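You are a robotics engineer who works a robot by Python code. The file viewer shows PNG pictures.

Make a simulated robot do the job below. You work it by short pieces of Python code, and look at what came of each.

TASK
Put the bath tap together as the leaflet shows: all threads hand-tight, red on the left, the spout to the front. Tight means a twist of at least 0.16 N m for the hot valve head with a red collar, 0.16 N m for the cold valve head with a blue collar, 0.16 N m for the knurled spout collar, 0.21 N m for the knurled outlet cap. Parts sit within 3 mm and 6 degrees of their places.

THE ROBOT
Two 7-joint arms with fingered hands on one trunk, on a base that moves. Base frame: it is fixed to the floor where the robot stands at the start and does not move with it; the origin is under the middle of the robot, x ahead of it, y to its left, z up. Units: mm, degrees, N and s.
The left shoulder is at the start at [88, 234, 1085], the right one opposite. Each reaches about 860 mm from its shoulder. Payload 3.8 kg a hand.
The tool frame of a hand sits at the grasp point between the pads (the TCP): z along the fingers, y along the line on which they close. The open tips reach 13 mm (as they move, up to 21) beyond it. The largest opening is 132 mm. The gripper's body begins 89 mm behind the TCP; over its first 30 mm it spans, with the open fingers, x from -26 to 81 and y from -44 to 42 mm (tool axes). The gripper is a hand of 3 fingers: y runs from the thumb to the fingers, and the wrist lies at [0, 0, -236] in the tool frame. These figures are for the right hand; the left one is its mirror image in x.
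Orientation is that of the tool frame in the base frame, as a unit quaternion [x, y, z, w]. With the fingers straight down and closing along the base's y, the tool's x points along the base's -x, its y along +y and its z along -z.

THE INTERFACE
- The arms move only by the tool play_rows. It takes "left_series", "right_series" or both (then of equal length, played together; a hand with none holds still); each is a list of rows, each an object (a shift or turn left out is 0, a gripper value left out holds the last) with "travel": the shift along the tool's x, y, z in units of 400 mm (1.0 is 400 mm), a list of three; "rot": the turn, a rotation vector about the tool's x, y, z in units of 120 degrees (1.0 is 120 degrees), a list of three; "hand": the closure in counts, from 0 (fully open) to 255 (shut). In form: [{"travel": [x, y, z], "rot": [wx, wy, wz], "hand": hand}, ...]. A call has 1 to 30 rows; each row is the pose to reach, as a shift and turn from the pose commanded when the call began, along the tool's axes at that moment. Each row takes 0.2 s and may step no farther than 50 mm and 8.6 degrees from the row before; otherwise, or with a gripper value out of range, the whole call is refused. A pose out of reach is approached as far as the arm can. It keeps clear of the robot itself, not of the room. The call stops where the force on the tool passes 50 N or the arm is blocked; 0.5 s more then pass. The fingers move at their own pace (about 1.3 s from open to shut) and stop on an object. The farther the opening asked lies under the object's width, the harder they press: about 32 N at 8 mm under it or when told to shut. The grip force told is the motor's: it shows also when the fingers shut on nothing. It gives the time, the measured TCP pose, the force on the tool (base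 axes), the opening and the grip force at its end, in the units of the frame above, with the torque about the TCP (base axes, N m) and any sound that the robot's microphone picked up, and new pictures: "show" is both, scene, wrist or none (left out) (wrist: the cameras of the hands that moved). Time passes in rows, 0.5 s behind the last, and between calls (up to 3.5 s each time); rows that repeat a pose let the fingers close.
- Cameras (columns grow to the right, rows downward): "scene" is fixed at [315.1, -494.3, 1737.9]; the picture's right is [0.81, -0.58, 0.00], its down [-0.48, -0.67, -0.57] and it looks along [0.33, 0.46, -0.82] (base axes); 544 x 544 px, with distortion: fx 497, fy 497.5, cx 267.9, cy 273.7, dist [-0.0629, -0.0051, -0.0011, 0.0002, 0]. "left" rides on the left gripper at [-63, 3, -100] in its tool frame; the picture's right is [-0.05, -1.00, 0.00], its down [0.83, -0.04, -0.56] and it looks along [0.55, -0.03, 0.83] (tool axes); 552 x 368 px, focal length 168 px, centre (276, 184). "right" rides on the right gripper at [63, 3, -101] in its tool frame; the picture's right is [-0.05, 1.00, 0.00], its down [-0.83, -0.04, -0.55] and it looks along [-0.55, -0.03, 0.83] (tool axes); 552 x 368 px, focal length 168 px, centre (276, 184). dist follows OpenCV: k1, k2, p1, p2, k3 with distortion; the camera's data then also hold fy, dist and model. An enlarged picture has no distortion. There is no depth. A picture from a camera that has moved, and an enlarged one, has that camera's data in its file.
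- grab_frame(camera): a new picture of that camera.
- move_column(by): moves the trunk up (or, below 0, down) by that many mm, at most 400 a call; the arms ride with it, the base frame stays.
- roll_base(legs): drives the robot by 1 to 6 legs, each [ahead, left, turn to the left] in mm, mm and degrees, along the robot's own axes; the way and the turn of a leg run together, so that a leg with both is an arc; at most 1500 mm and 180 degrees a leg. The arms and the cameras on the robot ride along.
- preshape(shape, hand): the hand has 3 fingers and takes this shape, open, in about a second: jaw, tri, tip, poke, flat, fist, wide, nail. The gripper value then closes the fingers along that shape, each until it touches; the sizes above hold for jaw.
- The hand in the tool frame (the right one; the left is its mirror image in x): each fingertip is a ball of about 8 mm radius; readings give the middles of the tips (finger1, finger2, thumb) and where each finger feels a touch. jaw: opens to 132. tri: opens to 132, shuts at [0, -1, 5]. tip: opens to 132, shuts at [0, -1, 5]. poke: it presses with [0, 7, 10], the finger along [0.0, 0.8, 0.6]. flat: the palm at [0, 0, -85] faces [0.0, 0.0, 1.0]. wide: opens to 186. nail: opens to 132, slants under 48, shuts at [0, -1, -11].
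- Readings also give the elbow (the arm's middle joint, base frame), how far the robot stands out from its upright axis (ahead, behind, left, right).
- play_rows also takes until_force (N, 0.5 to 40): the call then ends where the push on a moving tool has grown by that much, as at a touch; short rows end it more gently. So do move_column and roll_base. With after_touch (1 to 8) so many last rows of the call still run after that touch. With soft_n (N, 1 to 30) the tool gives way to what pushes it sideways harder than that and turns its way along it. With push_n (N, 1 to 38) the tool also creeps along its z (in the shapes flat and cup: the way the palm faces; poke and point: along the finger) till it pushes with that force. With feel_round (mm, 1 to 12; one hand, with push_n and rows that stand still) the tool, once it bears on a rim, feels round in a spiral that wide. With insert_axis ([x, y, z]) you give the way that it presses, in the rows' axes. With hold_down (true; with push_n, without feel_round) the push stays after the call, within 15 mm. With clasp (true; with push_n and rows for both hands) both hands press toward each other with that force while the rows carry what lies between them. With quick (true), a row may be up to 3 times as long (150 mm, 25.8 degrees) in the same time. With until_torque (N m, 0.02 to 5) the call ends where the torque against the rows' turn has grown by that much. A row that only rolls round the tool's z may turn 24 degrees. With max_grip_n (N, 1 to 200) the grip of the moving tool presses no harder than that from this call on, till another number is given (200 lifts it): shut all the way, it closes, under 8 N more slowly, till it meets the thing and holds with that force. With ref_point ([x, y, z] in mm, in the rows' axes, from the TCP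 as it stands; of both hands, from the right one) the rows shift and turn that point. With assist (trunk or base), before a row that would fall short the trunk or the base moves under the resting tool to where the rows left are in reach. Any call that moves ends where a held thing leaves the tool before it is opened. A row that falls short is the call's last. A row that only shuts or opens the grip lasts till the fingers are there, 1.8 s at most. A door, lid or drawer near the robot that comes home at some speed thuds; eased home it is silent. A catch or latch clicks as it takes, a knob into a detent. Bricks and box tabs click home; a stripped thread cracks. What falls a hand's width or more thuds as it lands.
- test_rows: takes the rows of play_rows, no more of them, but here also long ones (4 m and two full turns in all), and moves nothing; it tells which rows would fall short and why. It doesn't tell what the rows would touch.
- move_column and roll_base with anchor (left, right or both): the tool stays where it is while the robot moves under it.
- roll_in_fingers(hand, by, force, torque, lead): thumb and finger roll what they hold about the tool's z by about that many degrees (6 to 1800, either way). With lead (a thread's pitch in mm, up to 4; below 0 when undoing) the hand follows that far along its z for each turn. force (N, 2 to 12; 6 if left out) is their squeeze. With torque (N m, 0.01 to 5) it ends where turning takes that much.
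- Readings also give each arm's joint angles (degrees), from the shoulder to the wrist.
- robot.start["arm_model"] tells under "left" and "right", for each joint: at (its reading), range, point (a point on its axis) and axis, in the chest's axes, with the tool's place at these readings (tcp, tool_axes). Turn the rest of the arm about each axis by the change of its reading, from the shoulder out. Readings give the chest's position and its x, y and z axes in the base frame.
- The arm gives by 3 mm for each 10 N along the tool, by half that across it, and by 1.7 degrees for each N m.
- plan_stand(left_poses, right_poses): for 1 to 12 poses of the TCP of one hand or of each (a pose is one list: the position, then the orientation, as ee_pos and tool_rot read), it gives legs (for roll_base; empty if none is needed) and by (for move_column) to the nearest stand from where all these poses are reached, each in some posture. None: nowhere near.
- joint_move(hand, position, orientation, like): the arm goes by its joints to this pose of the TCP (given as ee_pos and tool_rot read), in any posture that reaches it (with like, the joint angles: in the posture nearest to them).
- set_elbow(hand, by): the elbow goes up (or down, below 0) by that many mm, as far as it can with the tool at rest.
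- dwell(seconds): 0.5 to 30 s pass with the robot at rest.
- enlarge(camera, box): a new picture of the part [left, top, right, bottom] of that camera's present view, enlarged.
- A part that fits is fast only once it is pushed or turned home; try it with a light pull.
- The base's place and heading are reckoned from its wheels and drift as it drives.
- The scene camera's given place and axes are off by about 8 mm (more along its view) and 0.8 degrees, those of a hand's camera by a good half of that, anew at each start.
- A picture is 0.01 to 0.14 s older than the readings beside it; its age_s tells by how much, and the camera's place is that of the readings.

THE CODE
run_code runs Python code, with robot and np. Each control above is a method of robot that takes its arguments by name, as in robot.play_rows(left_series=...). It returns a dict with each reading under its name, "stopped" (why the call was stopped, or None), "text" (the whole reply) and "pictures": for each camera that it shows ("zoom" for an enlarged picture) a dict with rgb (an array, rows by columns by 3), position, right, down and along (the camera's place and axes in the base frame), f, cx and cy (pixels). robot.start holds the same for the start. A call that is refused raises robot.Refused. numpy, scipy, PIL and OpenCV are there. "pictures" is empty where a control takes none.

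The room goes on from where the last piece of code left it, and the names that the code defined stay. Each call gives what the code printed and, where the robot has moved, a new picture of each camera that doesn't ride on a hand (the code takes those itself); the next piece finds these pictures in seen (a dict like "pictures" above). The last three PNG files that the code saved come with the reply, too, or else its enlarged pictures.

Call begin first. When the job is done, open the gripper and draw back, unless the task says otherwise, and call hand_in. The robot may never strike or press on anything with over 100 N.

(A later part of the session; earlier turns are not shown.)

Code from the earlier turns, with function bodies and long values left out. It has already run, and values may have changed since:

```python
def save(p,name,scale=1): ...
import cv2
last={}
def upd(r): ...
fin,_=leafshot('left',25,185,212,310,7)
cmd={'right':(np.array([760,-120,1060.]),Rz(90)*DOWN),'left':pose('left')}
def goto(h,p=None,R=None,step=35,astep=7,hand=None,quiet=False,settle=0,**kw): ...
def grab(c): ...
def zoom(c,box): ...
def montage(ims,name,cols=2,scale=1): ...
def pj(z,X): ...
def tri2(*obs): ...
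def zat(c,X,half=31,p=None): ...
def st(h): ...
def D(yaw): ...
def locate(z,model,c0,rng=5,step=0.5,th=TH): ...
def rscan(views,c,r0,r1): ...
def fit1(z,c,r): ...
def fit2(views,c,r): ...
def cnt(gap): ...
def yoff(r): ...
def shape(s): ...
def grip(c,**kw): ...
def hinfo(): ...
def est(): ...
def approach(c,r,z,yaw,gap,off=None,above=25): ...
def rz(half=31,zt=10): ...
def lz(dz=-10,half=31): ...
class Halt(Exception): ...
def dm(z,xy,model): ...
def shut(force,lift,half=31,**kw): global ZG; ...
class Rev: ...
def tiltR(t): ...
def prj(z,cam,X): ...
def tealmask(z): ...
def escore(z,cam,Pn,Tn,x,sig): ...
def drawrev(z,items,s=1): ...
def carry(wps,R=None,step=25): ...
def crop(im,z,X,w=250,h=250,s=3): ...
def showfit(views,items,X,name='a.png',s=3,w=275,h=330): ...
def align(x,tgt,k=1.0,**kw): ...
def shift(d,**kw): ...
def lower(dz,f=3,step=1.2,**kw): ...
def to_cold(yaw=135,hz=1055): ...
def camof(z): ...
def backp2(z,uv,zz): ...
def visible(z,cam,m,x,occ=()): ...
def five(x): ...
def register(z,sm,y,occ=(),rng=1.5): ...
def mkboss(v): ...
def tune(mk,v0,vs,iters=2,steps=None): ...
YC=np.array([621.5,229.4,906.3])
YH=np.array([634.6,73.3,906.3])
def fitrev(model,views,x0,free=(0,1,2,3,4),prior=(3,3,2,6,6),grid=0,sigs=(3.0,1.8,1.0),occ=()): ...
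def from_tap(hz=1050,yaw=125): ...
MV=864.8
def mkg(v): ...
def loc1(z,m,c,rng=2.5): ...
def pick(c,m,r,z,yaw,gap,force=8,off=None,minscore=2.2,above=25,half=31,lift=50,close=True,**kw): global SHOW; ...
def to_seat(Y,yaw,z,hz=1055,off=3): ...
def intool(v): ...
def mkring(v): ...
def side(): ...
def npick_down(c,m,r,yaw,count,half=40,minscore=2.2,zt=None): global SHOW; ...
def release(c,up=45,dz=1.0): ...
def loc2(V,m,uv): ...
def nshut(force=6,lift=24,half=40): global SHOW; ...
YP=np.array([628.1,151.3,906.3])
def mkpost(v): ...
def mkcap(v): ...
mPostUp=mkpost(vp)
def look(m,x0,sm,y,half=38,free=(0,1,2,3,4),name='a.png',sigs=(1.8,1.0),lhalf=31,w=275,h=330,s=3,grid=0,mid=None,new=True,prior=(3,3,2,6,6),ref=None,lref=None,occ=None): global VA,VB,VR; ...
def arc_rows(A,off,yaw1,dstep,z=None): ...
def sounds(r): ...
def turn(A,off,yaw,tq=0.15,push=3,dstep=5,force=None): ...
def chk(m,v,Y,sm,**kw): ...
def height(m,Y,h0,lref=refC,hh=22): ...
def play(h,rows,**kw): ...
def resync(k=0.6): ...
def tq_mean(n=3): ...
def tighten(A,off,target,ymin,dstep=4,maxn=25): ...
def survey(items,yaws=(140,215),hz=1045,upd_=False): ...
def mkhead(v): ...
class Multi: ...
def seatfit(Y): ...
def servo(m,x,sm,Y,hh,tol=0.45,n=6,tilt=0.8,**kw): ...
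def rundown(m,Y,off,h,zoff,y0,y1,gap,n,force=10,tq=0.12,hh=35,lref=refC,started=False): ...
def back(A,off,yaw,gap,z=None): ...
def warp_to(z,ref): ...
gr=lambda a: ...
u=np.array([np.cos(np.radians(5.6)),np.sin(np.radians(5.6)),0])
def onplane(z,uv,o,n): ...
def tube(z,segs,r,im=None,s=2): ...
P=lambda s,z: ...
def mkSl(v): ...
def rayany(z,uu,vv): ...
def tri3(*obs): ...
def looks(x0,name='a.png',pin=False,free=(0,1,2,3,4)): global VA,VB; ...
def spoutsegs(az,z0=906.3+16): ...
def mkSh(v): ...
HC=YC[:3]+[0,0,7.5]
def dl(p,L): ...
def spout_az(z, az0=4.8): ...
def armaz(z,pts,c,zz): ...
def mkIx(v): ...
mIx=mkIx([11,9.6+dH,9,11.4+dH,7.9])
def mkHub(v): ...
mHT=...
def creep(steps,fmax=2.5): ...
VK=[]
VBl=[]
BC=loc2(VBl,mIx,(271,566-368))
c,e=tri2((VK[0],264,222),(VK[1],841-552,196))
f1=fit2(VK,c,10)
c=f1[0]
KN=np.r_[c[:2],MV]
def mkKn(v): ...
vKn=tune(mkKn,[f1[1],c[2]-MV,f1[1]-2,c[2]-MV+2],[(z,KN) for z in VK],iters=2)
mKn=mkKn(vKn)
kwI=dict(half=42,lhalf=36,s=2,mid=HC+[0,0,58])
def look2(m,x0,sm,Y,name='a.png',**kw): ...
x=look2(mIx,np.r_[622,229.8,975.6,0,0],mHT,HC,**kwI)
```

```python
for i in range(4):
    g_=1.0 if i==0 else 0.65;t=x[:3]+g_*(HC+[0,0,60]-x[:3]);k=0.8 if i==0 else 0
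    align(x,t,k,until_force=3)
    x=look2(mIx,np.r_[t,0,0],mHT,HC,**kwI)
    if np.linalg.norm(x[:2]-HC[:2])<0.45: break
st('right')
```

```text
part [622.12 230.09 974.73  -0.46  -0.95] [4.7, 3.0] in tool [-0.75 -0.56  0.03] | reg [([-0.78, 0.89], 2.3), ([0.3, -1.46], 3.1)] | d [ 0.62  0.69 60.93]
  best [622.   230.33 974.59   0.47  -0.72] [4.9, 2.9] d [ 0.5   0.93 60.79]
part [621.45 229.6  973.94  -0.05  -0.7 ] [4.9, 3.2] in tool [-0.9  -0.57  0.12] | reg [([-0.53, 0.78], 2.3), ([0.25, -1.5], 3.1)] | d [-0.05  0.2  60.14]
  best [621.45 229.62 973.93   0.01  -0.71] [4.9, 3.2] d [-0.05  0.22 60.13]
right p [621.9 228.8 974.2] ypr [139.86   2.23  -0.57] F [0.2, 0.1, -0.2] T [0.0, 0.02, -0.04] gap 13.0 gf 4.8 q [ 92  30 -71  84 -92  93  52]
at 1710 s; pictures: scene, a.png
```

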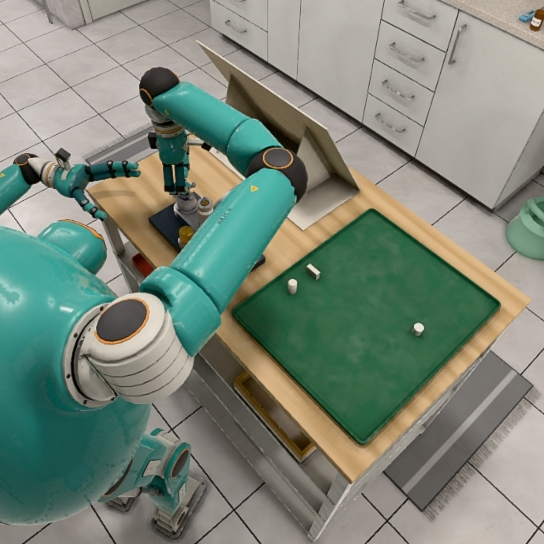

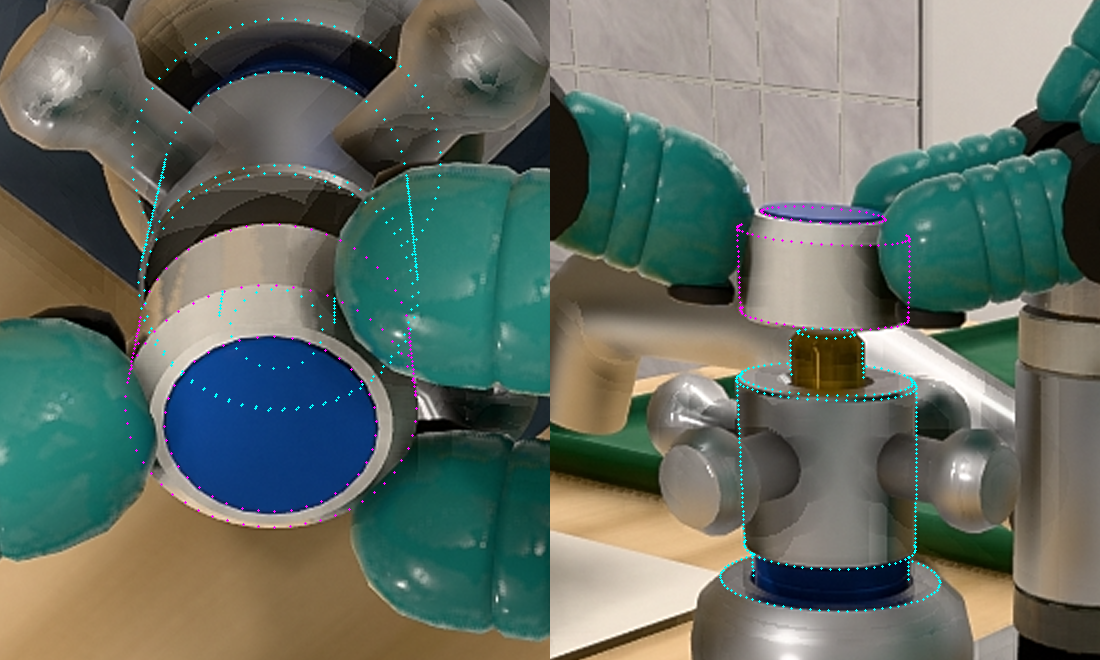

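```python
ok=creep([2.6,1.2,1.2,1.2,1.2,0.8,0.8],2.0);hinfo()
x=look2(mIx,intool([-0.8,-0.5,0]),mHT,HC,**kwI)
```

```text
971.9 [0.6, -0.3, 0.2] [0.02, -0.02, 0.04]
970.7 [-0.3, 0.3, 1.5] [0.0, -0.01, 0.01]
969.5 [0.4, -0.5, -0.1] [0.03, -0.01, -0.03]
968.3 [0.3, -2.6, 1.3] [0.02, 0.02, 0.02]
967.1 [0.9, -0.9, 1.7] [0.01, -0.01, -0.01]
966.3 [0.1, 0.2, 1.8] [-0.01, 0.03, 0.01]
965.5 [0.3, -1.5, 3.3] [-0.01, 0.02, 0.0]
  tips [[11.9, 13.2, -10.7], [-12.0, 13.3, -10.7], [0.0, -17.8, -11.8]] touch ['right_touch: [[7.2, 7.7, -5.3], [-6.8, 8.3, -6.6], [-1.0, -11.3, -10.5]]'] gap 12.4 gf 5.1
part [622.11 229.1  966.19  -0.64  -1.13] [5.1, 3.5] in tool [-0.59 -0.53 -0.28] | reg [([0.1, 1.25], 2.4), ([0.42, -1.23], 3.0)] | d [ 0.61 -0.3  52.39]
  best [622.11 229.12 966.18  -0.69  -1.2 ] [5.1, 3.5] d [ 0.61 -0.28 52.38]
at 1718 s; pictures: scene, a.png
```

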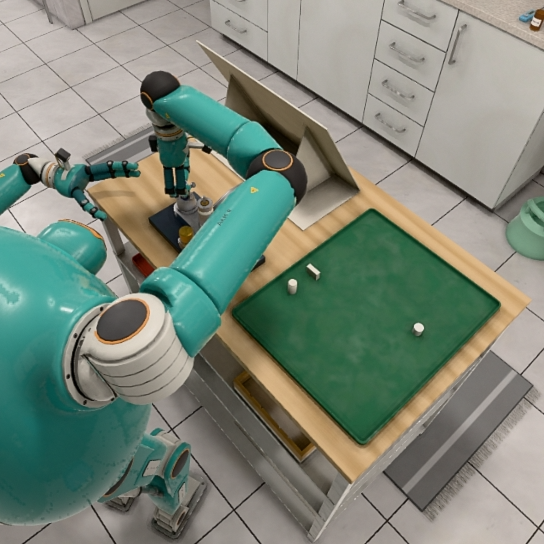

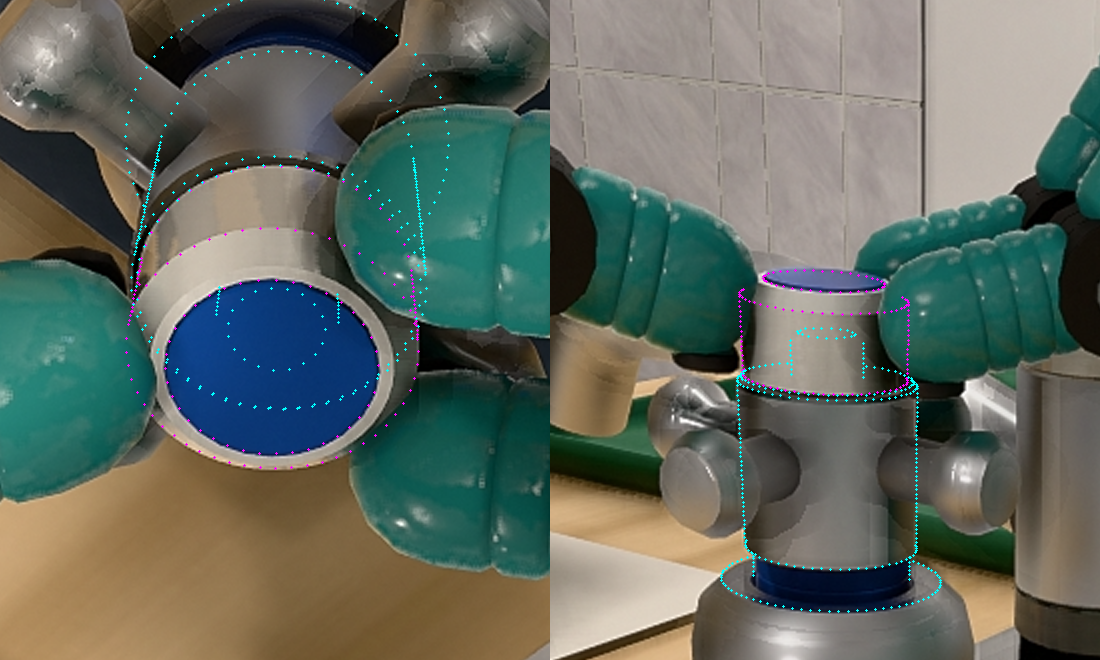

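```python
shift([0,0,0.8],settle=0);grip(200);play('right',[{'hand':200}]);hinfo()
shift([0,0,32],until_force=4);goto('right',[621.5,229.4,1012],D(139.8),settle=2,quiet=True)
x=look(mIx,HC+[0,0,52.3],mHT,HC,name='b.png',**kwI)
from_tap(1050,125);goto('right',[831,-289,950],D(125),quiet=True);shape('tip')
KN=loc2(VK,mKn,(268,228))
pick(KN,mKn,9.5,882.5,125,28,force=5,half=31,lift=40)
```

```text
tips [[11.7, 23.5, -10.0], [-11.9, 23.4, -10.1], [0.5, -23.3, -12.3]] touch [] gap 26.5 gf 0.0
part [621.96 229.37 966.11  -0.6   -0.12] [5.8, 4.0] in tool [-0.18 -0.69 45.35] | reg [([-0.1, 0.57], 3.0), ([0.29, -1.25], 3.0)] | d [ 0.46 -0.03 52.31]
[(array([ 830.97, -288.89]), 5.2), (array([ 831.17, -289.59]), 5.2)]
 hover [-0.01 -0.2 ] 4.9
 down [-0.27  0.58] 4.8 in tool [-0.68  1.33 17.75]
right p [ 831.7 -288.5  882.5] ypr [124.82  -0.05  -0.1 ] F [0.0, 0.0, -0.2] T [0.0, 0.02, 0.01] gap 11.4 gf 5.1 q [ 52  93 -65  85 -80  70  -1] 
  tips [[12.4, 12.6, 4.2], [-12.0, 13.0, 4.8], [-0.4, -13.3, 4.0]] touch ['right_touch: [[6.4, 7.9, 6.9], [-6.8, 8.4, 4.9], [0.8, -7.2, 3.6]]'] gap 11.4 gf 5.1
  tips [[12.4, 12.6, 4.2], [-12.0, 13.0, 4.8], [-0.4, -13.3, 4.0]] touch ['right_touch: [[7.0, 8.3, 5.8], [-7.1, 8.6, 5.2], [0.0, -6.5, 3.9]]'] gap 11.4 gf 4.9
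at 1740 s; pictures: scene, b.png, a.png
```

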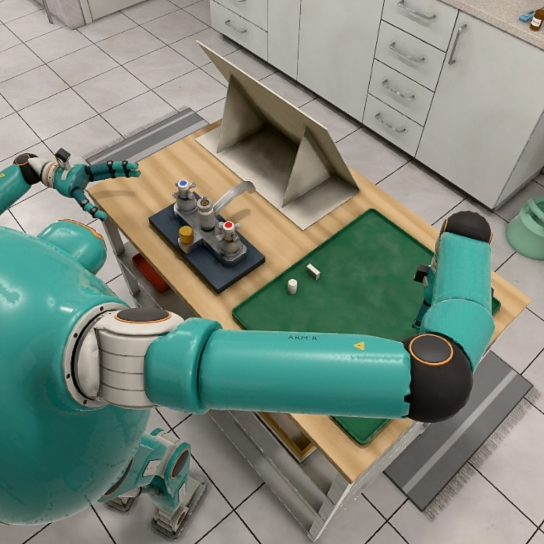

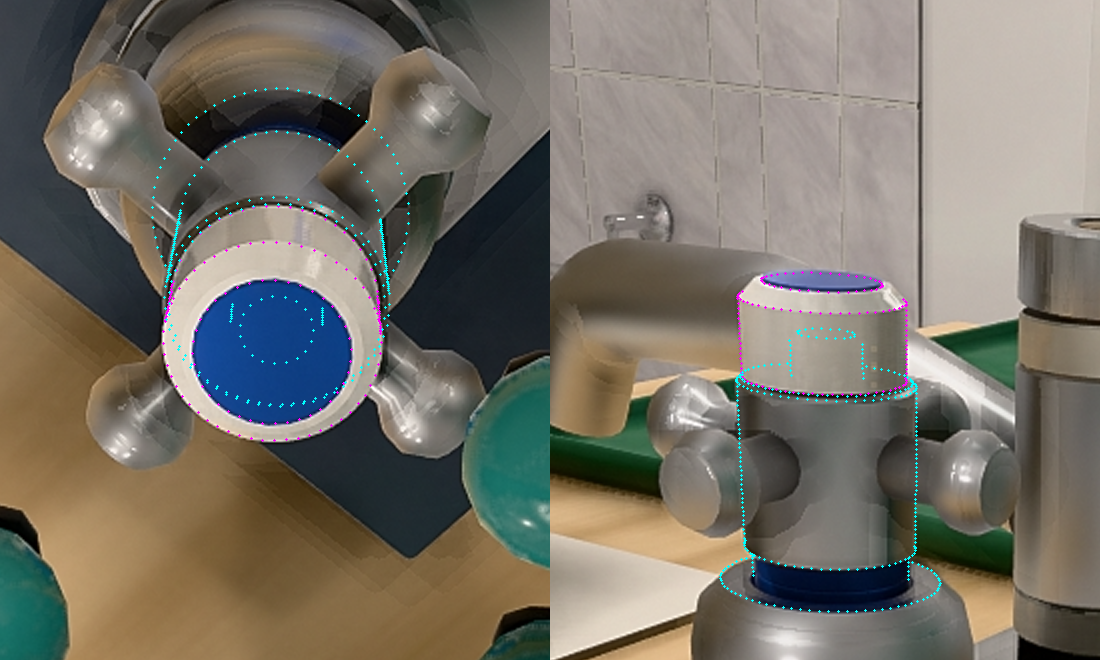

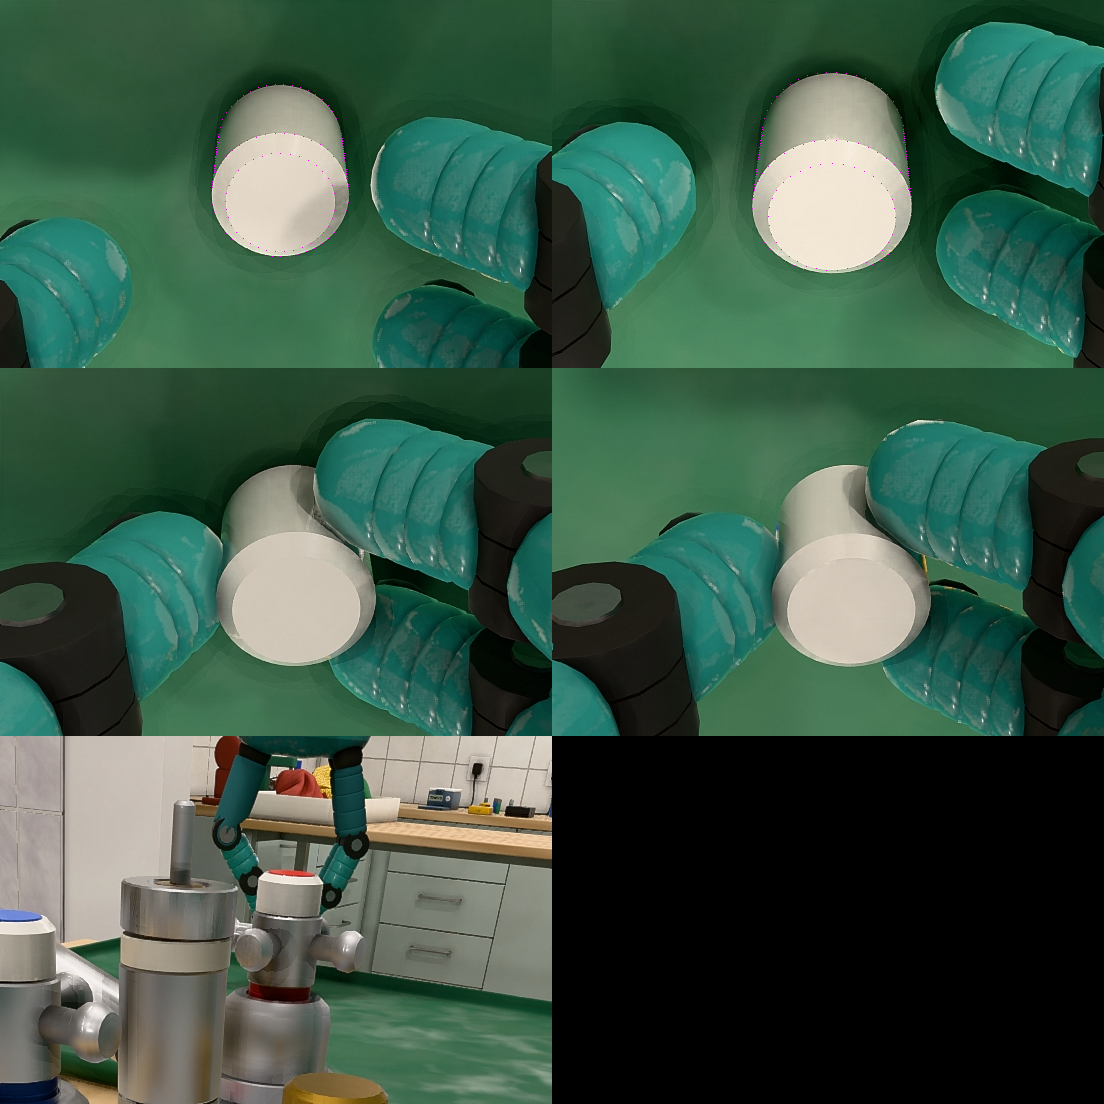

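```python
print(mPostUp.o)
mPT=Rev([(53,16),(60.9,16),(61,16.1),(73.3,16.1),(73.8,15.6),(73.81,3),(93,3),(94,2)],circles=[(53,16),(73.3,16.1),(73.8,9.3),(93,3),(94,2)])
to_seat(YP,150,1027,off=1.5)
kwK=dict(half=45,lhalf=31,s=2,mid=YP[:3]+[0,0,93])
x=look2(mKn,intool([-0.4,1.5,17.7]),mPT,YP,**kwK)
```

```text
[[ 0.    9.4 ]
 [60.3   9.4 ]
 [62.8   7.8 ]
 [72.9   7.8 ]
 [73.9   6.8 ]
 [73.91  3.  ]
 [93.    3.  ]
 [94.    2.  ]]
right p [ 629.7  151.7 1028.8] ypr [150.2   -0.25  -0.05] F [-0.4, 0.0, -0.9] T [0.03, -0.01, 0.01] gap 11.2 gf 4.6 q [ 92  45 -65  99 -85  97  43] 
  tips [[12.4, 12.6, 4.2], [-12.0, 13.0, 4.8], [-0.4, -13.3, 4.0]] touch ['right_touch: [[7.1, 7.8, 6.4], [-7.0, 8.8, 6.0], [-0.1, -7.3, 4.6]]'] gap 11.2 gf 4.6
part [ 628.65  150.47 1010.48    2.18    0.16] [3.4, 3.2] in tool [-0.86  1.54 17.51] | reg [([-0.38, 1.11], 2.6), ([0.14, -1.11], 3.1)] | d [  0.55  -0.83 104.18]
  best [ 628.65  150.48 1010.48    2.24    0.36] [3.5, 3.2] d [  0.55  -0.82 104.18]
at 1750 s; pictures: scene, a.png
```

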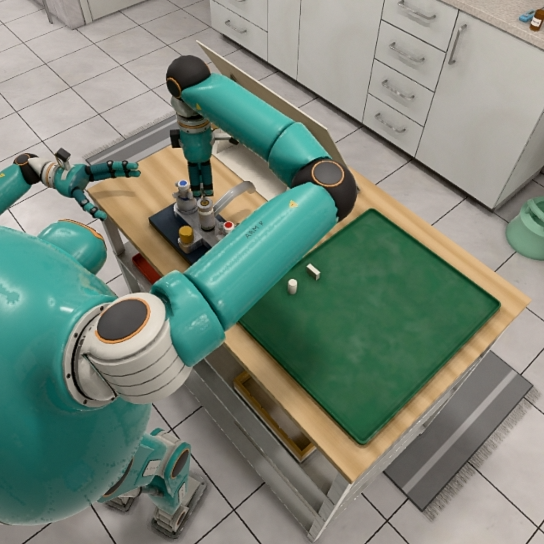

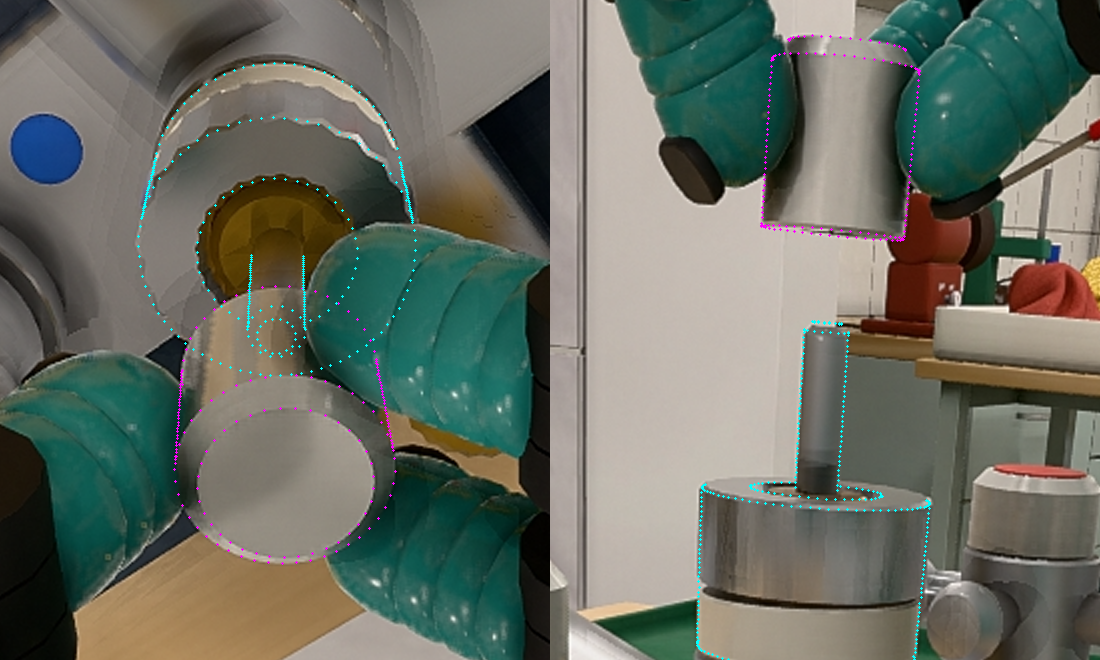

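```python
for i in range(5):
    g_=1.0 if i==0 else 0.65;t=x[:3]+g_*(YP[:3]+[0,0,96]-x[:3]);k=0.7 if i==0 else 0
    align(x,t,k,until_force=3)
    x=look2(mKn,np.r_[t,0,0],mPT,YP,**kwK)
    if np.linalg.norm(x[:2]-YP[:2])<0.4: break
st('right');print(cmd['right'][0])
```

```text
part [ 628.37  150.23 1002.83    1.44    0.69] [3.3, 1.4] in tool [-0.47  1.47 16.06] | reg [([-0.6, 1.14], 2.3), ([0.15, -1.15], 3.2)] | d [ 0.27 -1.07 96.53]
  best [ 627.64  150.72 1001.05    1.55    0.36] [3.8, 3.5] d [-0.46 -0.58 94.75]
part [ 628.44  151.27 1002.07    0.92    0.41] [3.7, 3.1] in tool [-0.94  1.6  17.29] | reg [([-0.24, 1.1], 2.3), ([0.14, -1.12], 3.2)] | d [ 0.34 -0.03 95.77]
  best [ 628.34  151.42 1002.02    1.4     0.62] [3.7, 3.3] d [ 0.24  0.12 95.72]
right p [ 629.3  153.1 1020.6] ypr [150.32   1.18   0.87] F [-0.3, -0.5, -0.8] T [0.0, -0.01, -0.03] gap 11.2 gf 4.9 q [ 92  44 -66  98 -86  98  43] 
[ 628.74  154.04 1020.03]
at 1752 s; pictures: scene, a.png
```

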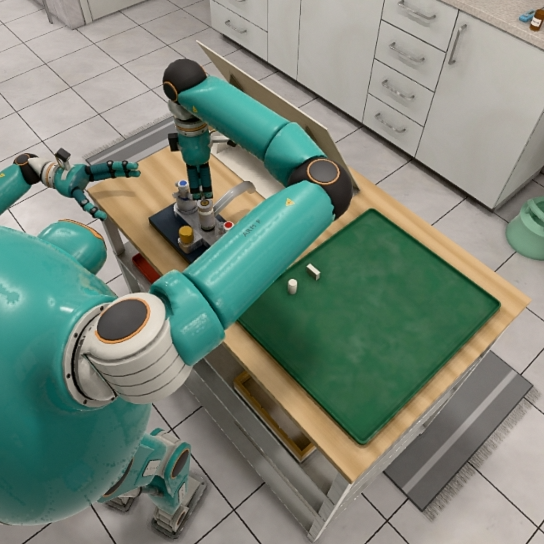

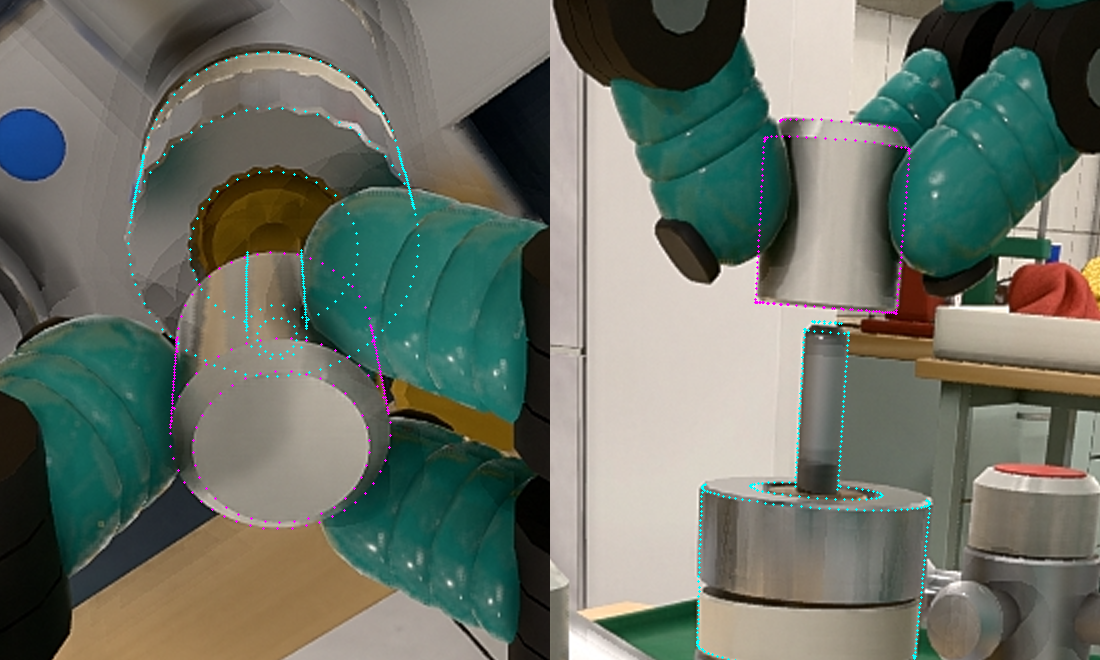

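```python
ok=creep([2.4,1.2,1.2,1.5,2,2,1.5,1.5,1.2,1.2,1.2,1.2,1.2,1.2,1.2,1.0],2.3);hinfo()
kwK['mid']=YP[:3]+[0,0,85]
x=look2(mKn,intool([-0.9,1.6,17.4]),mPT,YP,**kwK)
```

```text
1017.6 [-0.1, 0.1, -0.1] [-0.01, -0.04, 0.0]
1016.4 [1.1, 0.6, 1.1] [0.02, -0.02, 0.01]
1015.2 [1.2, 0.7, 3.8] [0.0, -0.02, 0.02]
  tips [[11.6, 12.0, 5.2], [-12.0, 13.0, 4.8], [-0.4, -13.3, 4.0]] touch ['right_touch: [[6.6, 8.2, 6.7], [-6.6, 7.8, 5.1], [-0.1, -7.3, 3.5]]'] gap 11.3 gf 4.8
part [627.49 152.01 997.77   0.07  -3.19] [3.8, 2.9] in tool [-0.71  1.22 17.66] | reg [([-0.3, 0.27], 2.6), ([0.1, -0.89], 3.2)] | d [-0.61  0.71 91.47]
  best [627.51 151.91 997.81  -0.22  -3.21] [3.8, 3.0] d [-0.59  0.61 91.51]
at 1756 s; pictures: scene, a.png
```

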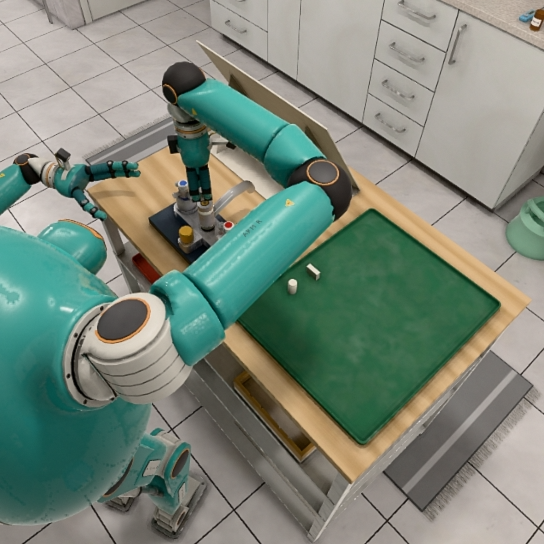

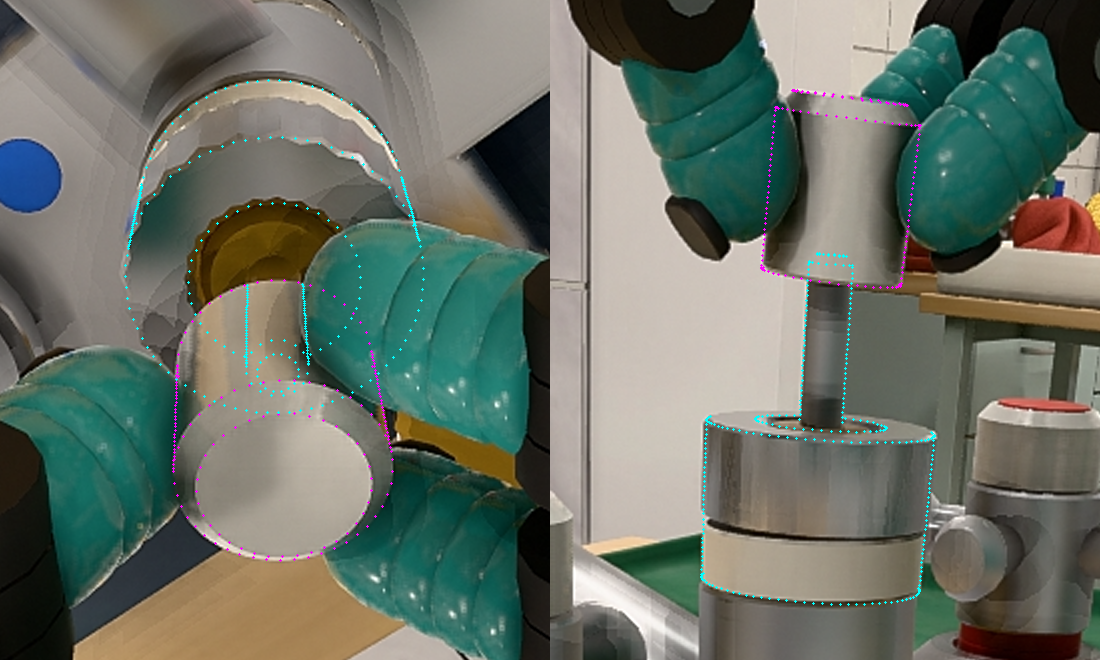

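```python
shift([1.1,-0.3,0.3],settle=4);print(last['right_force'])
r=upd(robot.dwell(seconds=0.8));print(r['right_force'])
x=look2(mKn,intool([-0.8,1.3,17.6]),mPT,YP,**kwK)
```

```text
[0.8, 0.7, -0.1]
[1.0, 1.1, -1.0]
part [628.   151.43 997.46   0.72  -1.11] [4.0, 2.9] in tool [-0.78  1.4  17.54] | reg [([0.28, 0.58], 2.6), ([0.11, -0.99], 3.2)] | d [-0.1   0.13 91.16]
  best [628.04 151.31 997.56   0.33  -1.29] [3.9, 3.0] d [-0.06  0.01 91.26]
at 1758 s; pictures: scene, a.png
```

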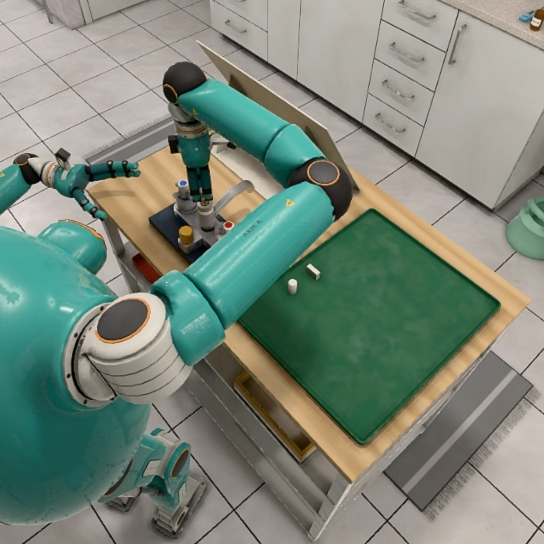

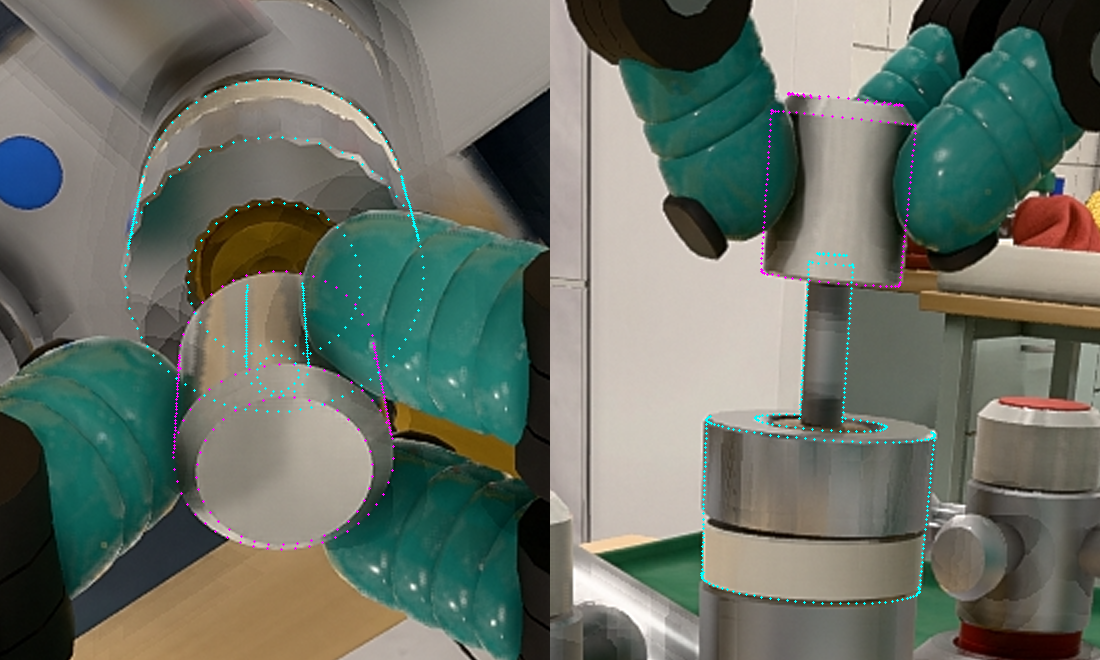

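```python
shift([0.3,0.1,0],settle=0)
ok=creep([1.2,1.2,1.5,1.5,1.5,1.2,1.2,1.2,1.2,1.2,1.2,1.2,1.0,1.0],2.5);hinfo()
x=look2(mKn,intool([-0.8,1.3,17.6]),mPT,YP,**kwK)
```

```text
1014.3 [0.8, -0.2, -0.7] [0.0, -0.01, 0.01]
1013.1 [1.0, 0.5, -0.8] [0.02, 0.0, -0.02]
1011.6 [0.3, -0.2, 0.0] [0.0, 0.03, 0.0]
1010.1 [0.3, -0.7, 0.8] [0.01, 0.0, -0.01]
1008.6 [0.1, 0.1, -0.3] [-0.03, 0.0, 0.02]
1007.4 [0.1, -0.3, 1.1] [0.02, 0.03, -0.02]
1006.2 [-0.2, 1.2, 1.8] [0.01, 0.02, -0.01]
1005.0 [0.0, 0.7, 4.2] [-0.03, 0.03, 0.02]
  tips [[11.5, 12.4, 4.3], [-12.0, 13.0, 4.8], [-0.4, -13.3, 4.0]] touch ['right_touch: [[7.2, 8.3, 6.5], [-7.9, 8.3, 5.1], [0.2, -7.3, 3.6]]'] gap 10.8 gf 4.8
part [628.74 151.53 989.13   0.09   0.59] [4.1, 3.1] in tool [-0.72  1.53 16.23] | reg [([-0.45, 0.7], 2.8), ([0.1, -0.89], 3.2)] | d [ 0.64  0.23 82.83]
  best [628.74 151.52 989.14   0.08   0.52] [4.1, 3.1] d [ 0.64  0.22 82.84]
at 1767 s; pictures: scene, a.png
```

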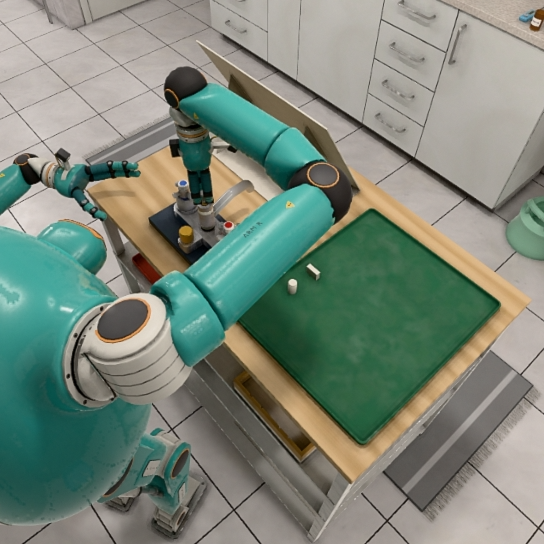

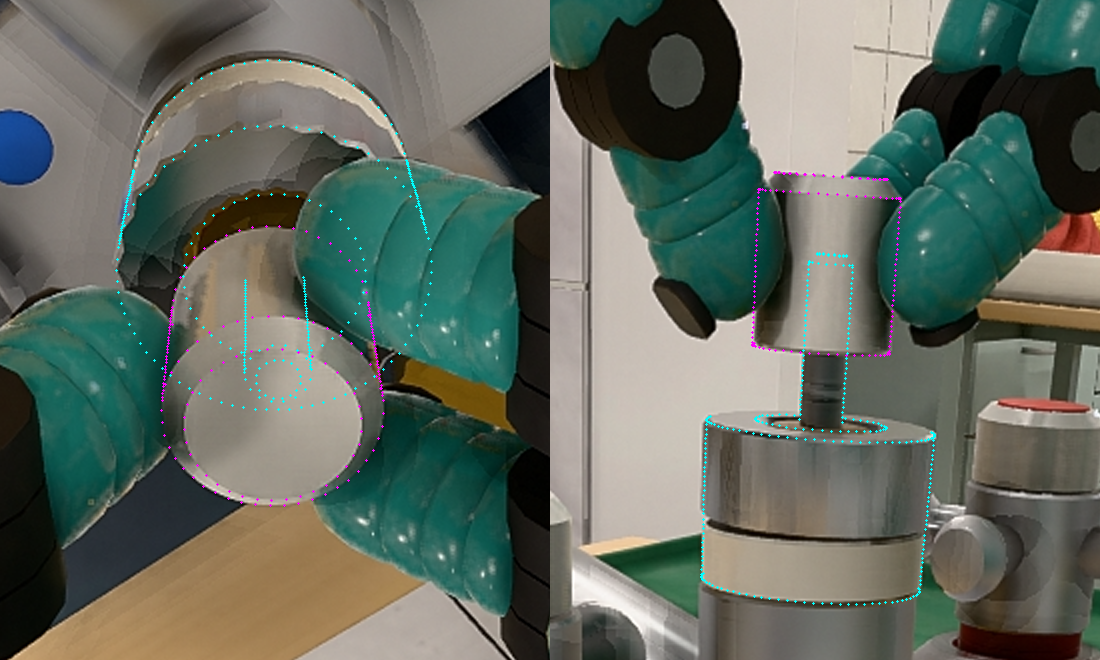

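```python
shift([0,0,1.0],settle=0);grip(cnt(28));play('right',[{'hand':cnt(28)}]);hinfo()
shift([0,0,32],until_force=4)
x=look2(mKn,YP[:3]+[0,0,82.8],mPT,YP,**kwK)
import os,glob
print(os.getcwd(),sorted(glob.glob('*.png')+glob.glob('*.npy')+glob.glob('*.pkl')))
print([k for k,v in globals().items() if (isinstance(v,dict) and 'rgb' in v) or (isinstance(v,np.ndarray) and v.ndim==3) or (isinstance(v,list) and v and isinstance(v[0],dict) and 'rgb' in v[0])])
```

```text
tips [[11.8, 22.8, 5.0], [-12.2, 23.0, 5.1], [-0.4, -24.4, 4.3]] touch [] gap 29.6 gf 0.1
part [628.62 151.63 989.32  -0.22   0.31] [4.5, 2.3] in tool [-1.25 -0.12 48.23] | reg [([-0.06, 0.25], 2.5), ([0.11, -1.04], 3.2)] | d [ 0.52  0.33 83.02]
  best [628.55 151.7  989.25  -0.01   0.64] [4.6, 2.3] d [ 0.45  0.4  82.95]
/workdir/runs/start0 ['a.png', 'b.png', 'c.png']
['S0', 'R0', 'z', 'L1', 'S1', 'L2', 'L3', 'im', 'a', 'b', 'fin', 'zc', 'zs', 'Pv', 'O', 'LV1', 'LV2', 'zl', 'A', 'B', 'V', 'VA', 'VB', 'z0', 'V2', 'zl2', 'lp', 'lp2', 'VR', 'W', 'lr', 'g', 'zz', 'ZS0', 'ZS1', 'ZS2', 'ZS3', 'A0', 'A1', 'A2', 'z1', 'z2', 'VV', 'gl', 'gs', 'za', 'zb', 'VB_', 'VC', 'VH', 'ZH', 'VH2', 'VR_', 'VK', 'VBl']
at 1771 s; pictures: scene, a.png
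```

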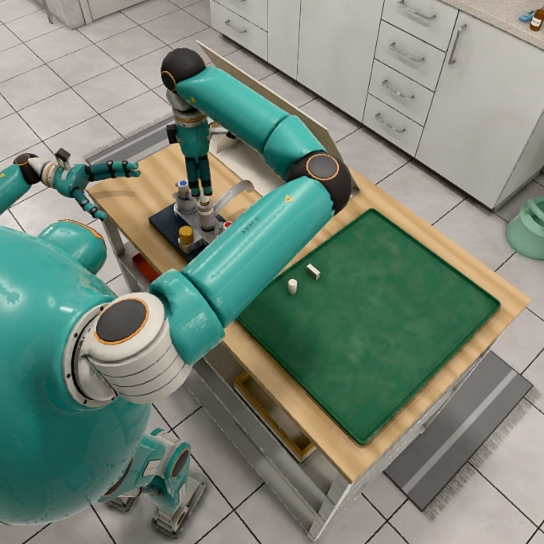

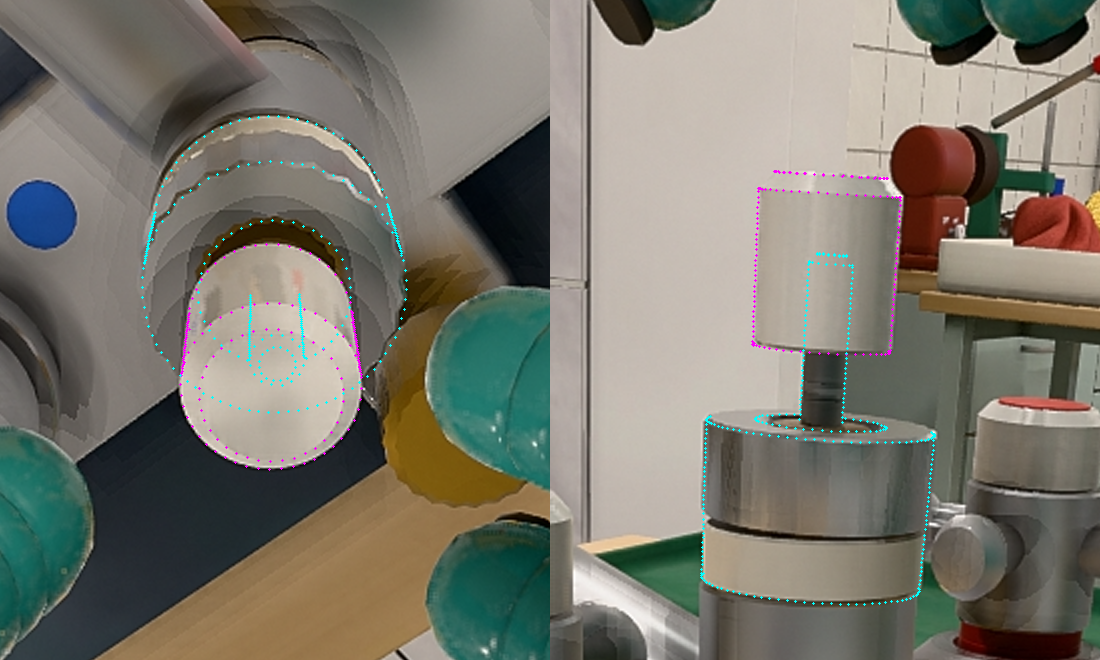

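```python
ims=[]
for k in ['L1','L2','L3','fin','Pv','O','LV1','LV2','zs','im']:
    v=globals()[k];L=v if isinstance(v,list) else [v]
    print(k,type(v).__name__,len(L),(L[0]['rgb'] if isinstance(L[0],dict) else L[0]).shape)
    for i,e in enumerate(L[:9]):
        a_=e['rgb'] if isinstance(e,dict) else e
        t=cv2.resize(np.ascontiguousarray(a_[...,:3]).astype(np.uint8),(276,184));cv2.putText(t,f'{k}{i}',(3,15),0,0.5,(255,0,255),1);ims.append(t)
montage(ims,'a.png',5)
```

```text
L1 dict 1 (368, 552, 3)
L2 dict 1 (368, 552, 3)
L3 dict 1 (368, 552, 3)
fin ndarray 1 (686, 1120, 3)
Pv list 5 (368, 552, 3)
O list 5 (368, 552, 3)
LV1 list 3 (368, 552, 3)
LV2 list 3 (368, 552, 3)
zs list 2 (368, 552, 3)
im ndarray 1 (368, 552, 3)
at 1771 s; pictures: a.png
```

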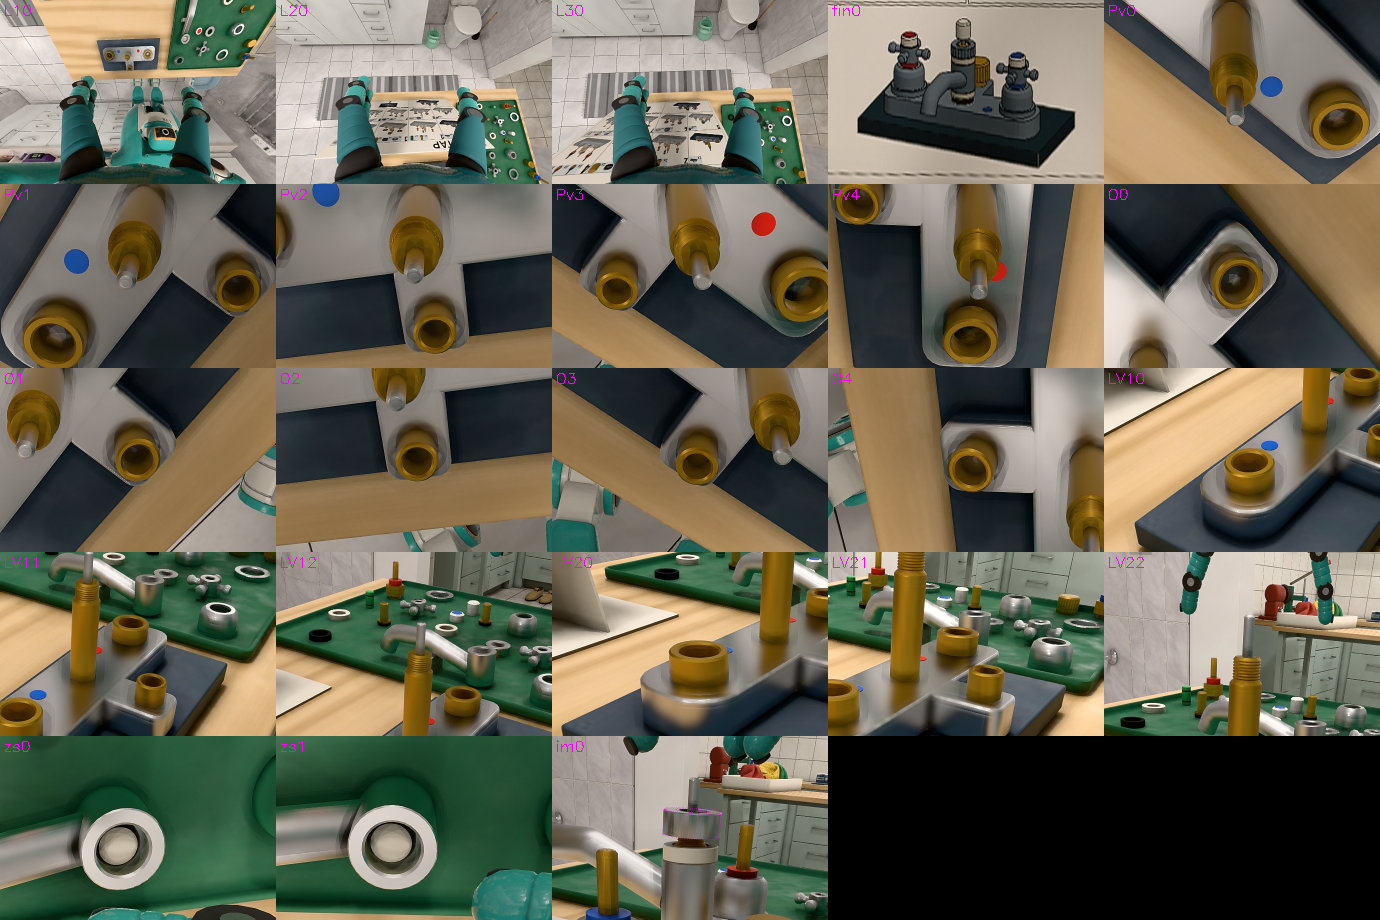

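```python
save({'rgb':fin},'a.png',1.2)
save({'rgb':cv2.resize(fin[40:340,400:700],None,fx=3,fy=3,interpolation=cv2.INTER_CUBIC)},'b.png')
```

```text
at 1771 s; pictures: a.png, b.png
```

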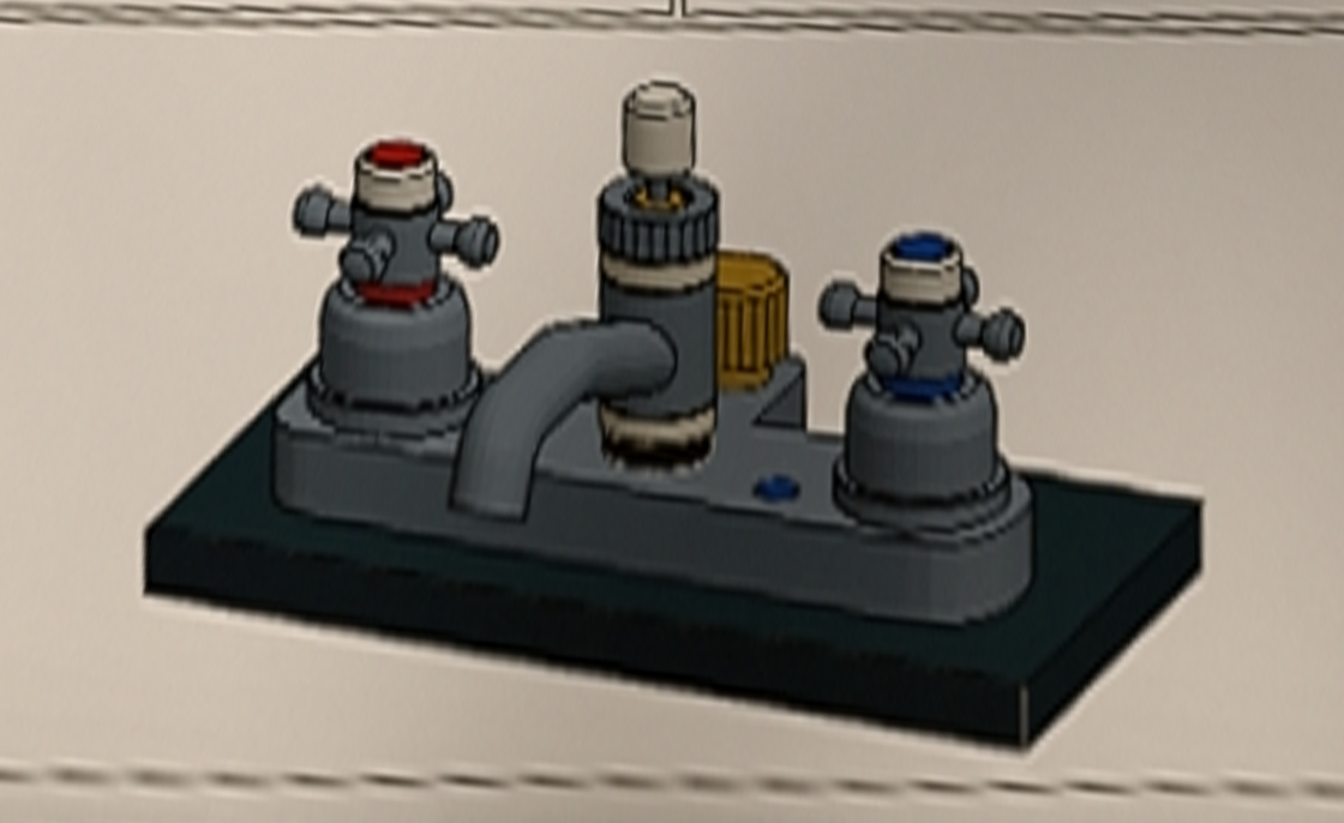

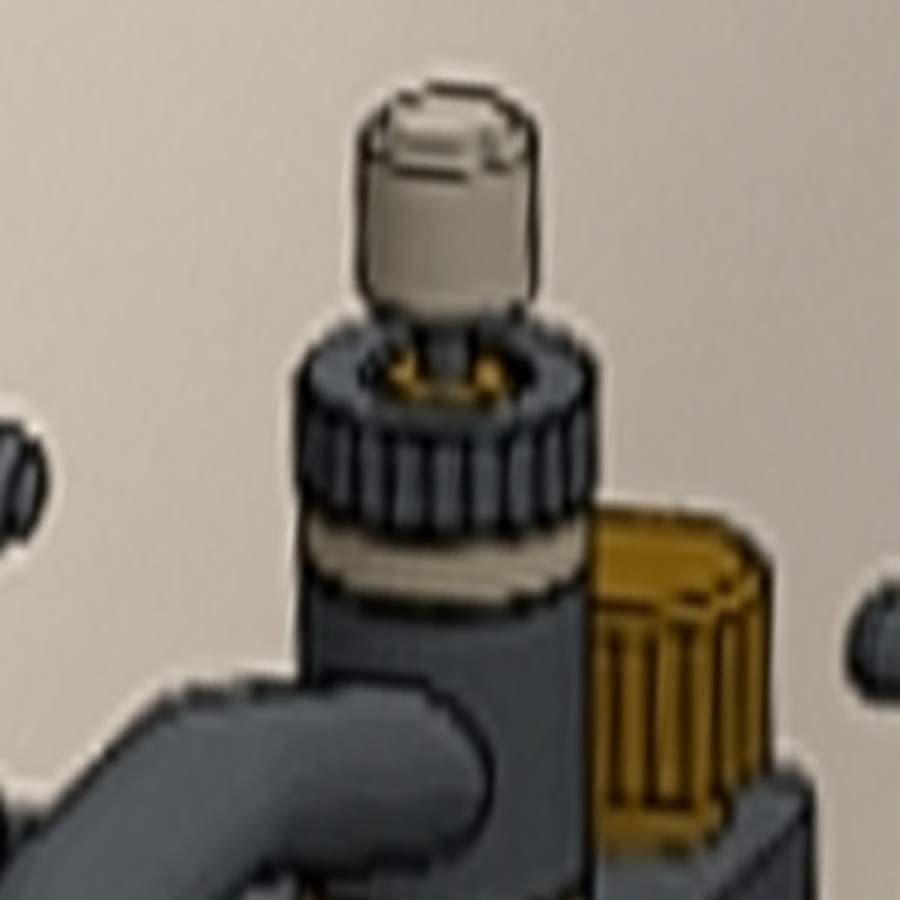

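```python
goto('right',[629,152,1055],D(150),quiet=True);grip(cnt(90))
goto('right',[655,153,1055],D(184.8),settle=2)
g=grab('right');z1=zat('right',YP[:3]+u*40+[0,0,45],95,g)
print(spout_az(z1))
im=tube(z1,spoutsegs(4.8),10.7)
for Y_,h_ in ((YH,38.4),(YC,37.7)):
    for k in range(4):
        a_=np.radians(4.8+90*k);q=(pj(z1,Y_[:3]+[24*np.cos(a_),24*np.sin(a_),h_+14.7])[0]+.5)*2-.5;cv2.drawMarker(im,(int(q[0]),int(q[1])),(255,0,255),cv2.MARKER_CROSS,10,1)
save({'rgb':im},'a.png')
save(zat('left',YP[:3]+[0,10,45],62),'b.png',2)
save(zoom('scene',[140,160,280,300]),'c.png',1.5)
```

```text
right p [ 655.1  151.4 1054.6] ypr [-175.19   -0.34   -0.01] F [-0.2, -0.3, -0.6] T [0.0, 0.0, 0.0] gap 93.1 gf 0.1 q [ 93  45 -62  93 -84 101   3] 
[(85, np.float64(0.5), np.float64(22.8)), (92, np.float64(4.5), np.float64(21.3)), (99, np.float64(4.8), np.float64(20.8)), (106, np.float64(5.4), np.float64(20.7)), (112, np.float64(5.5), np.float64(20.6))]
at 1774 s; pictures: scene, a.png, b.png, c.png
```

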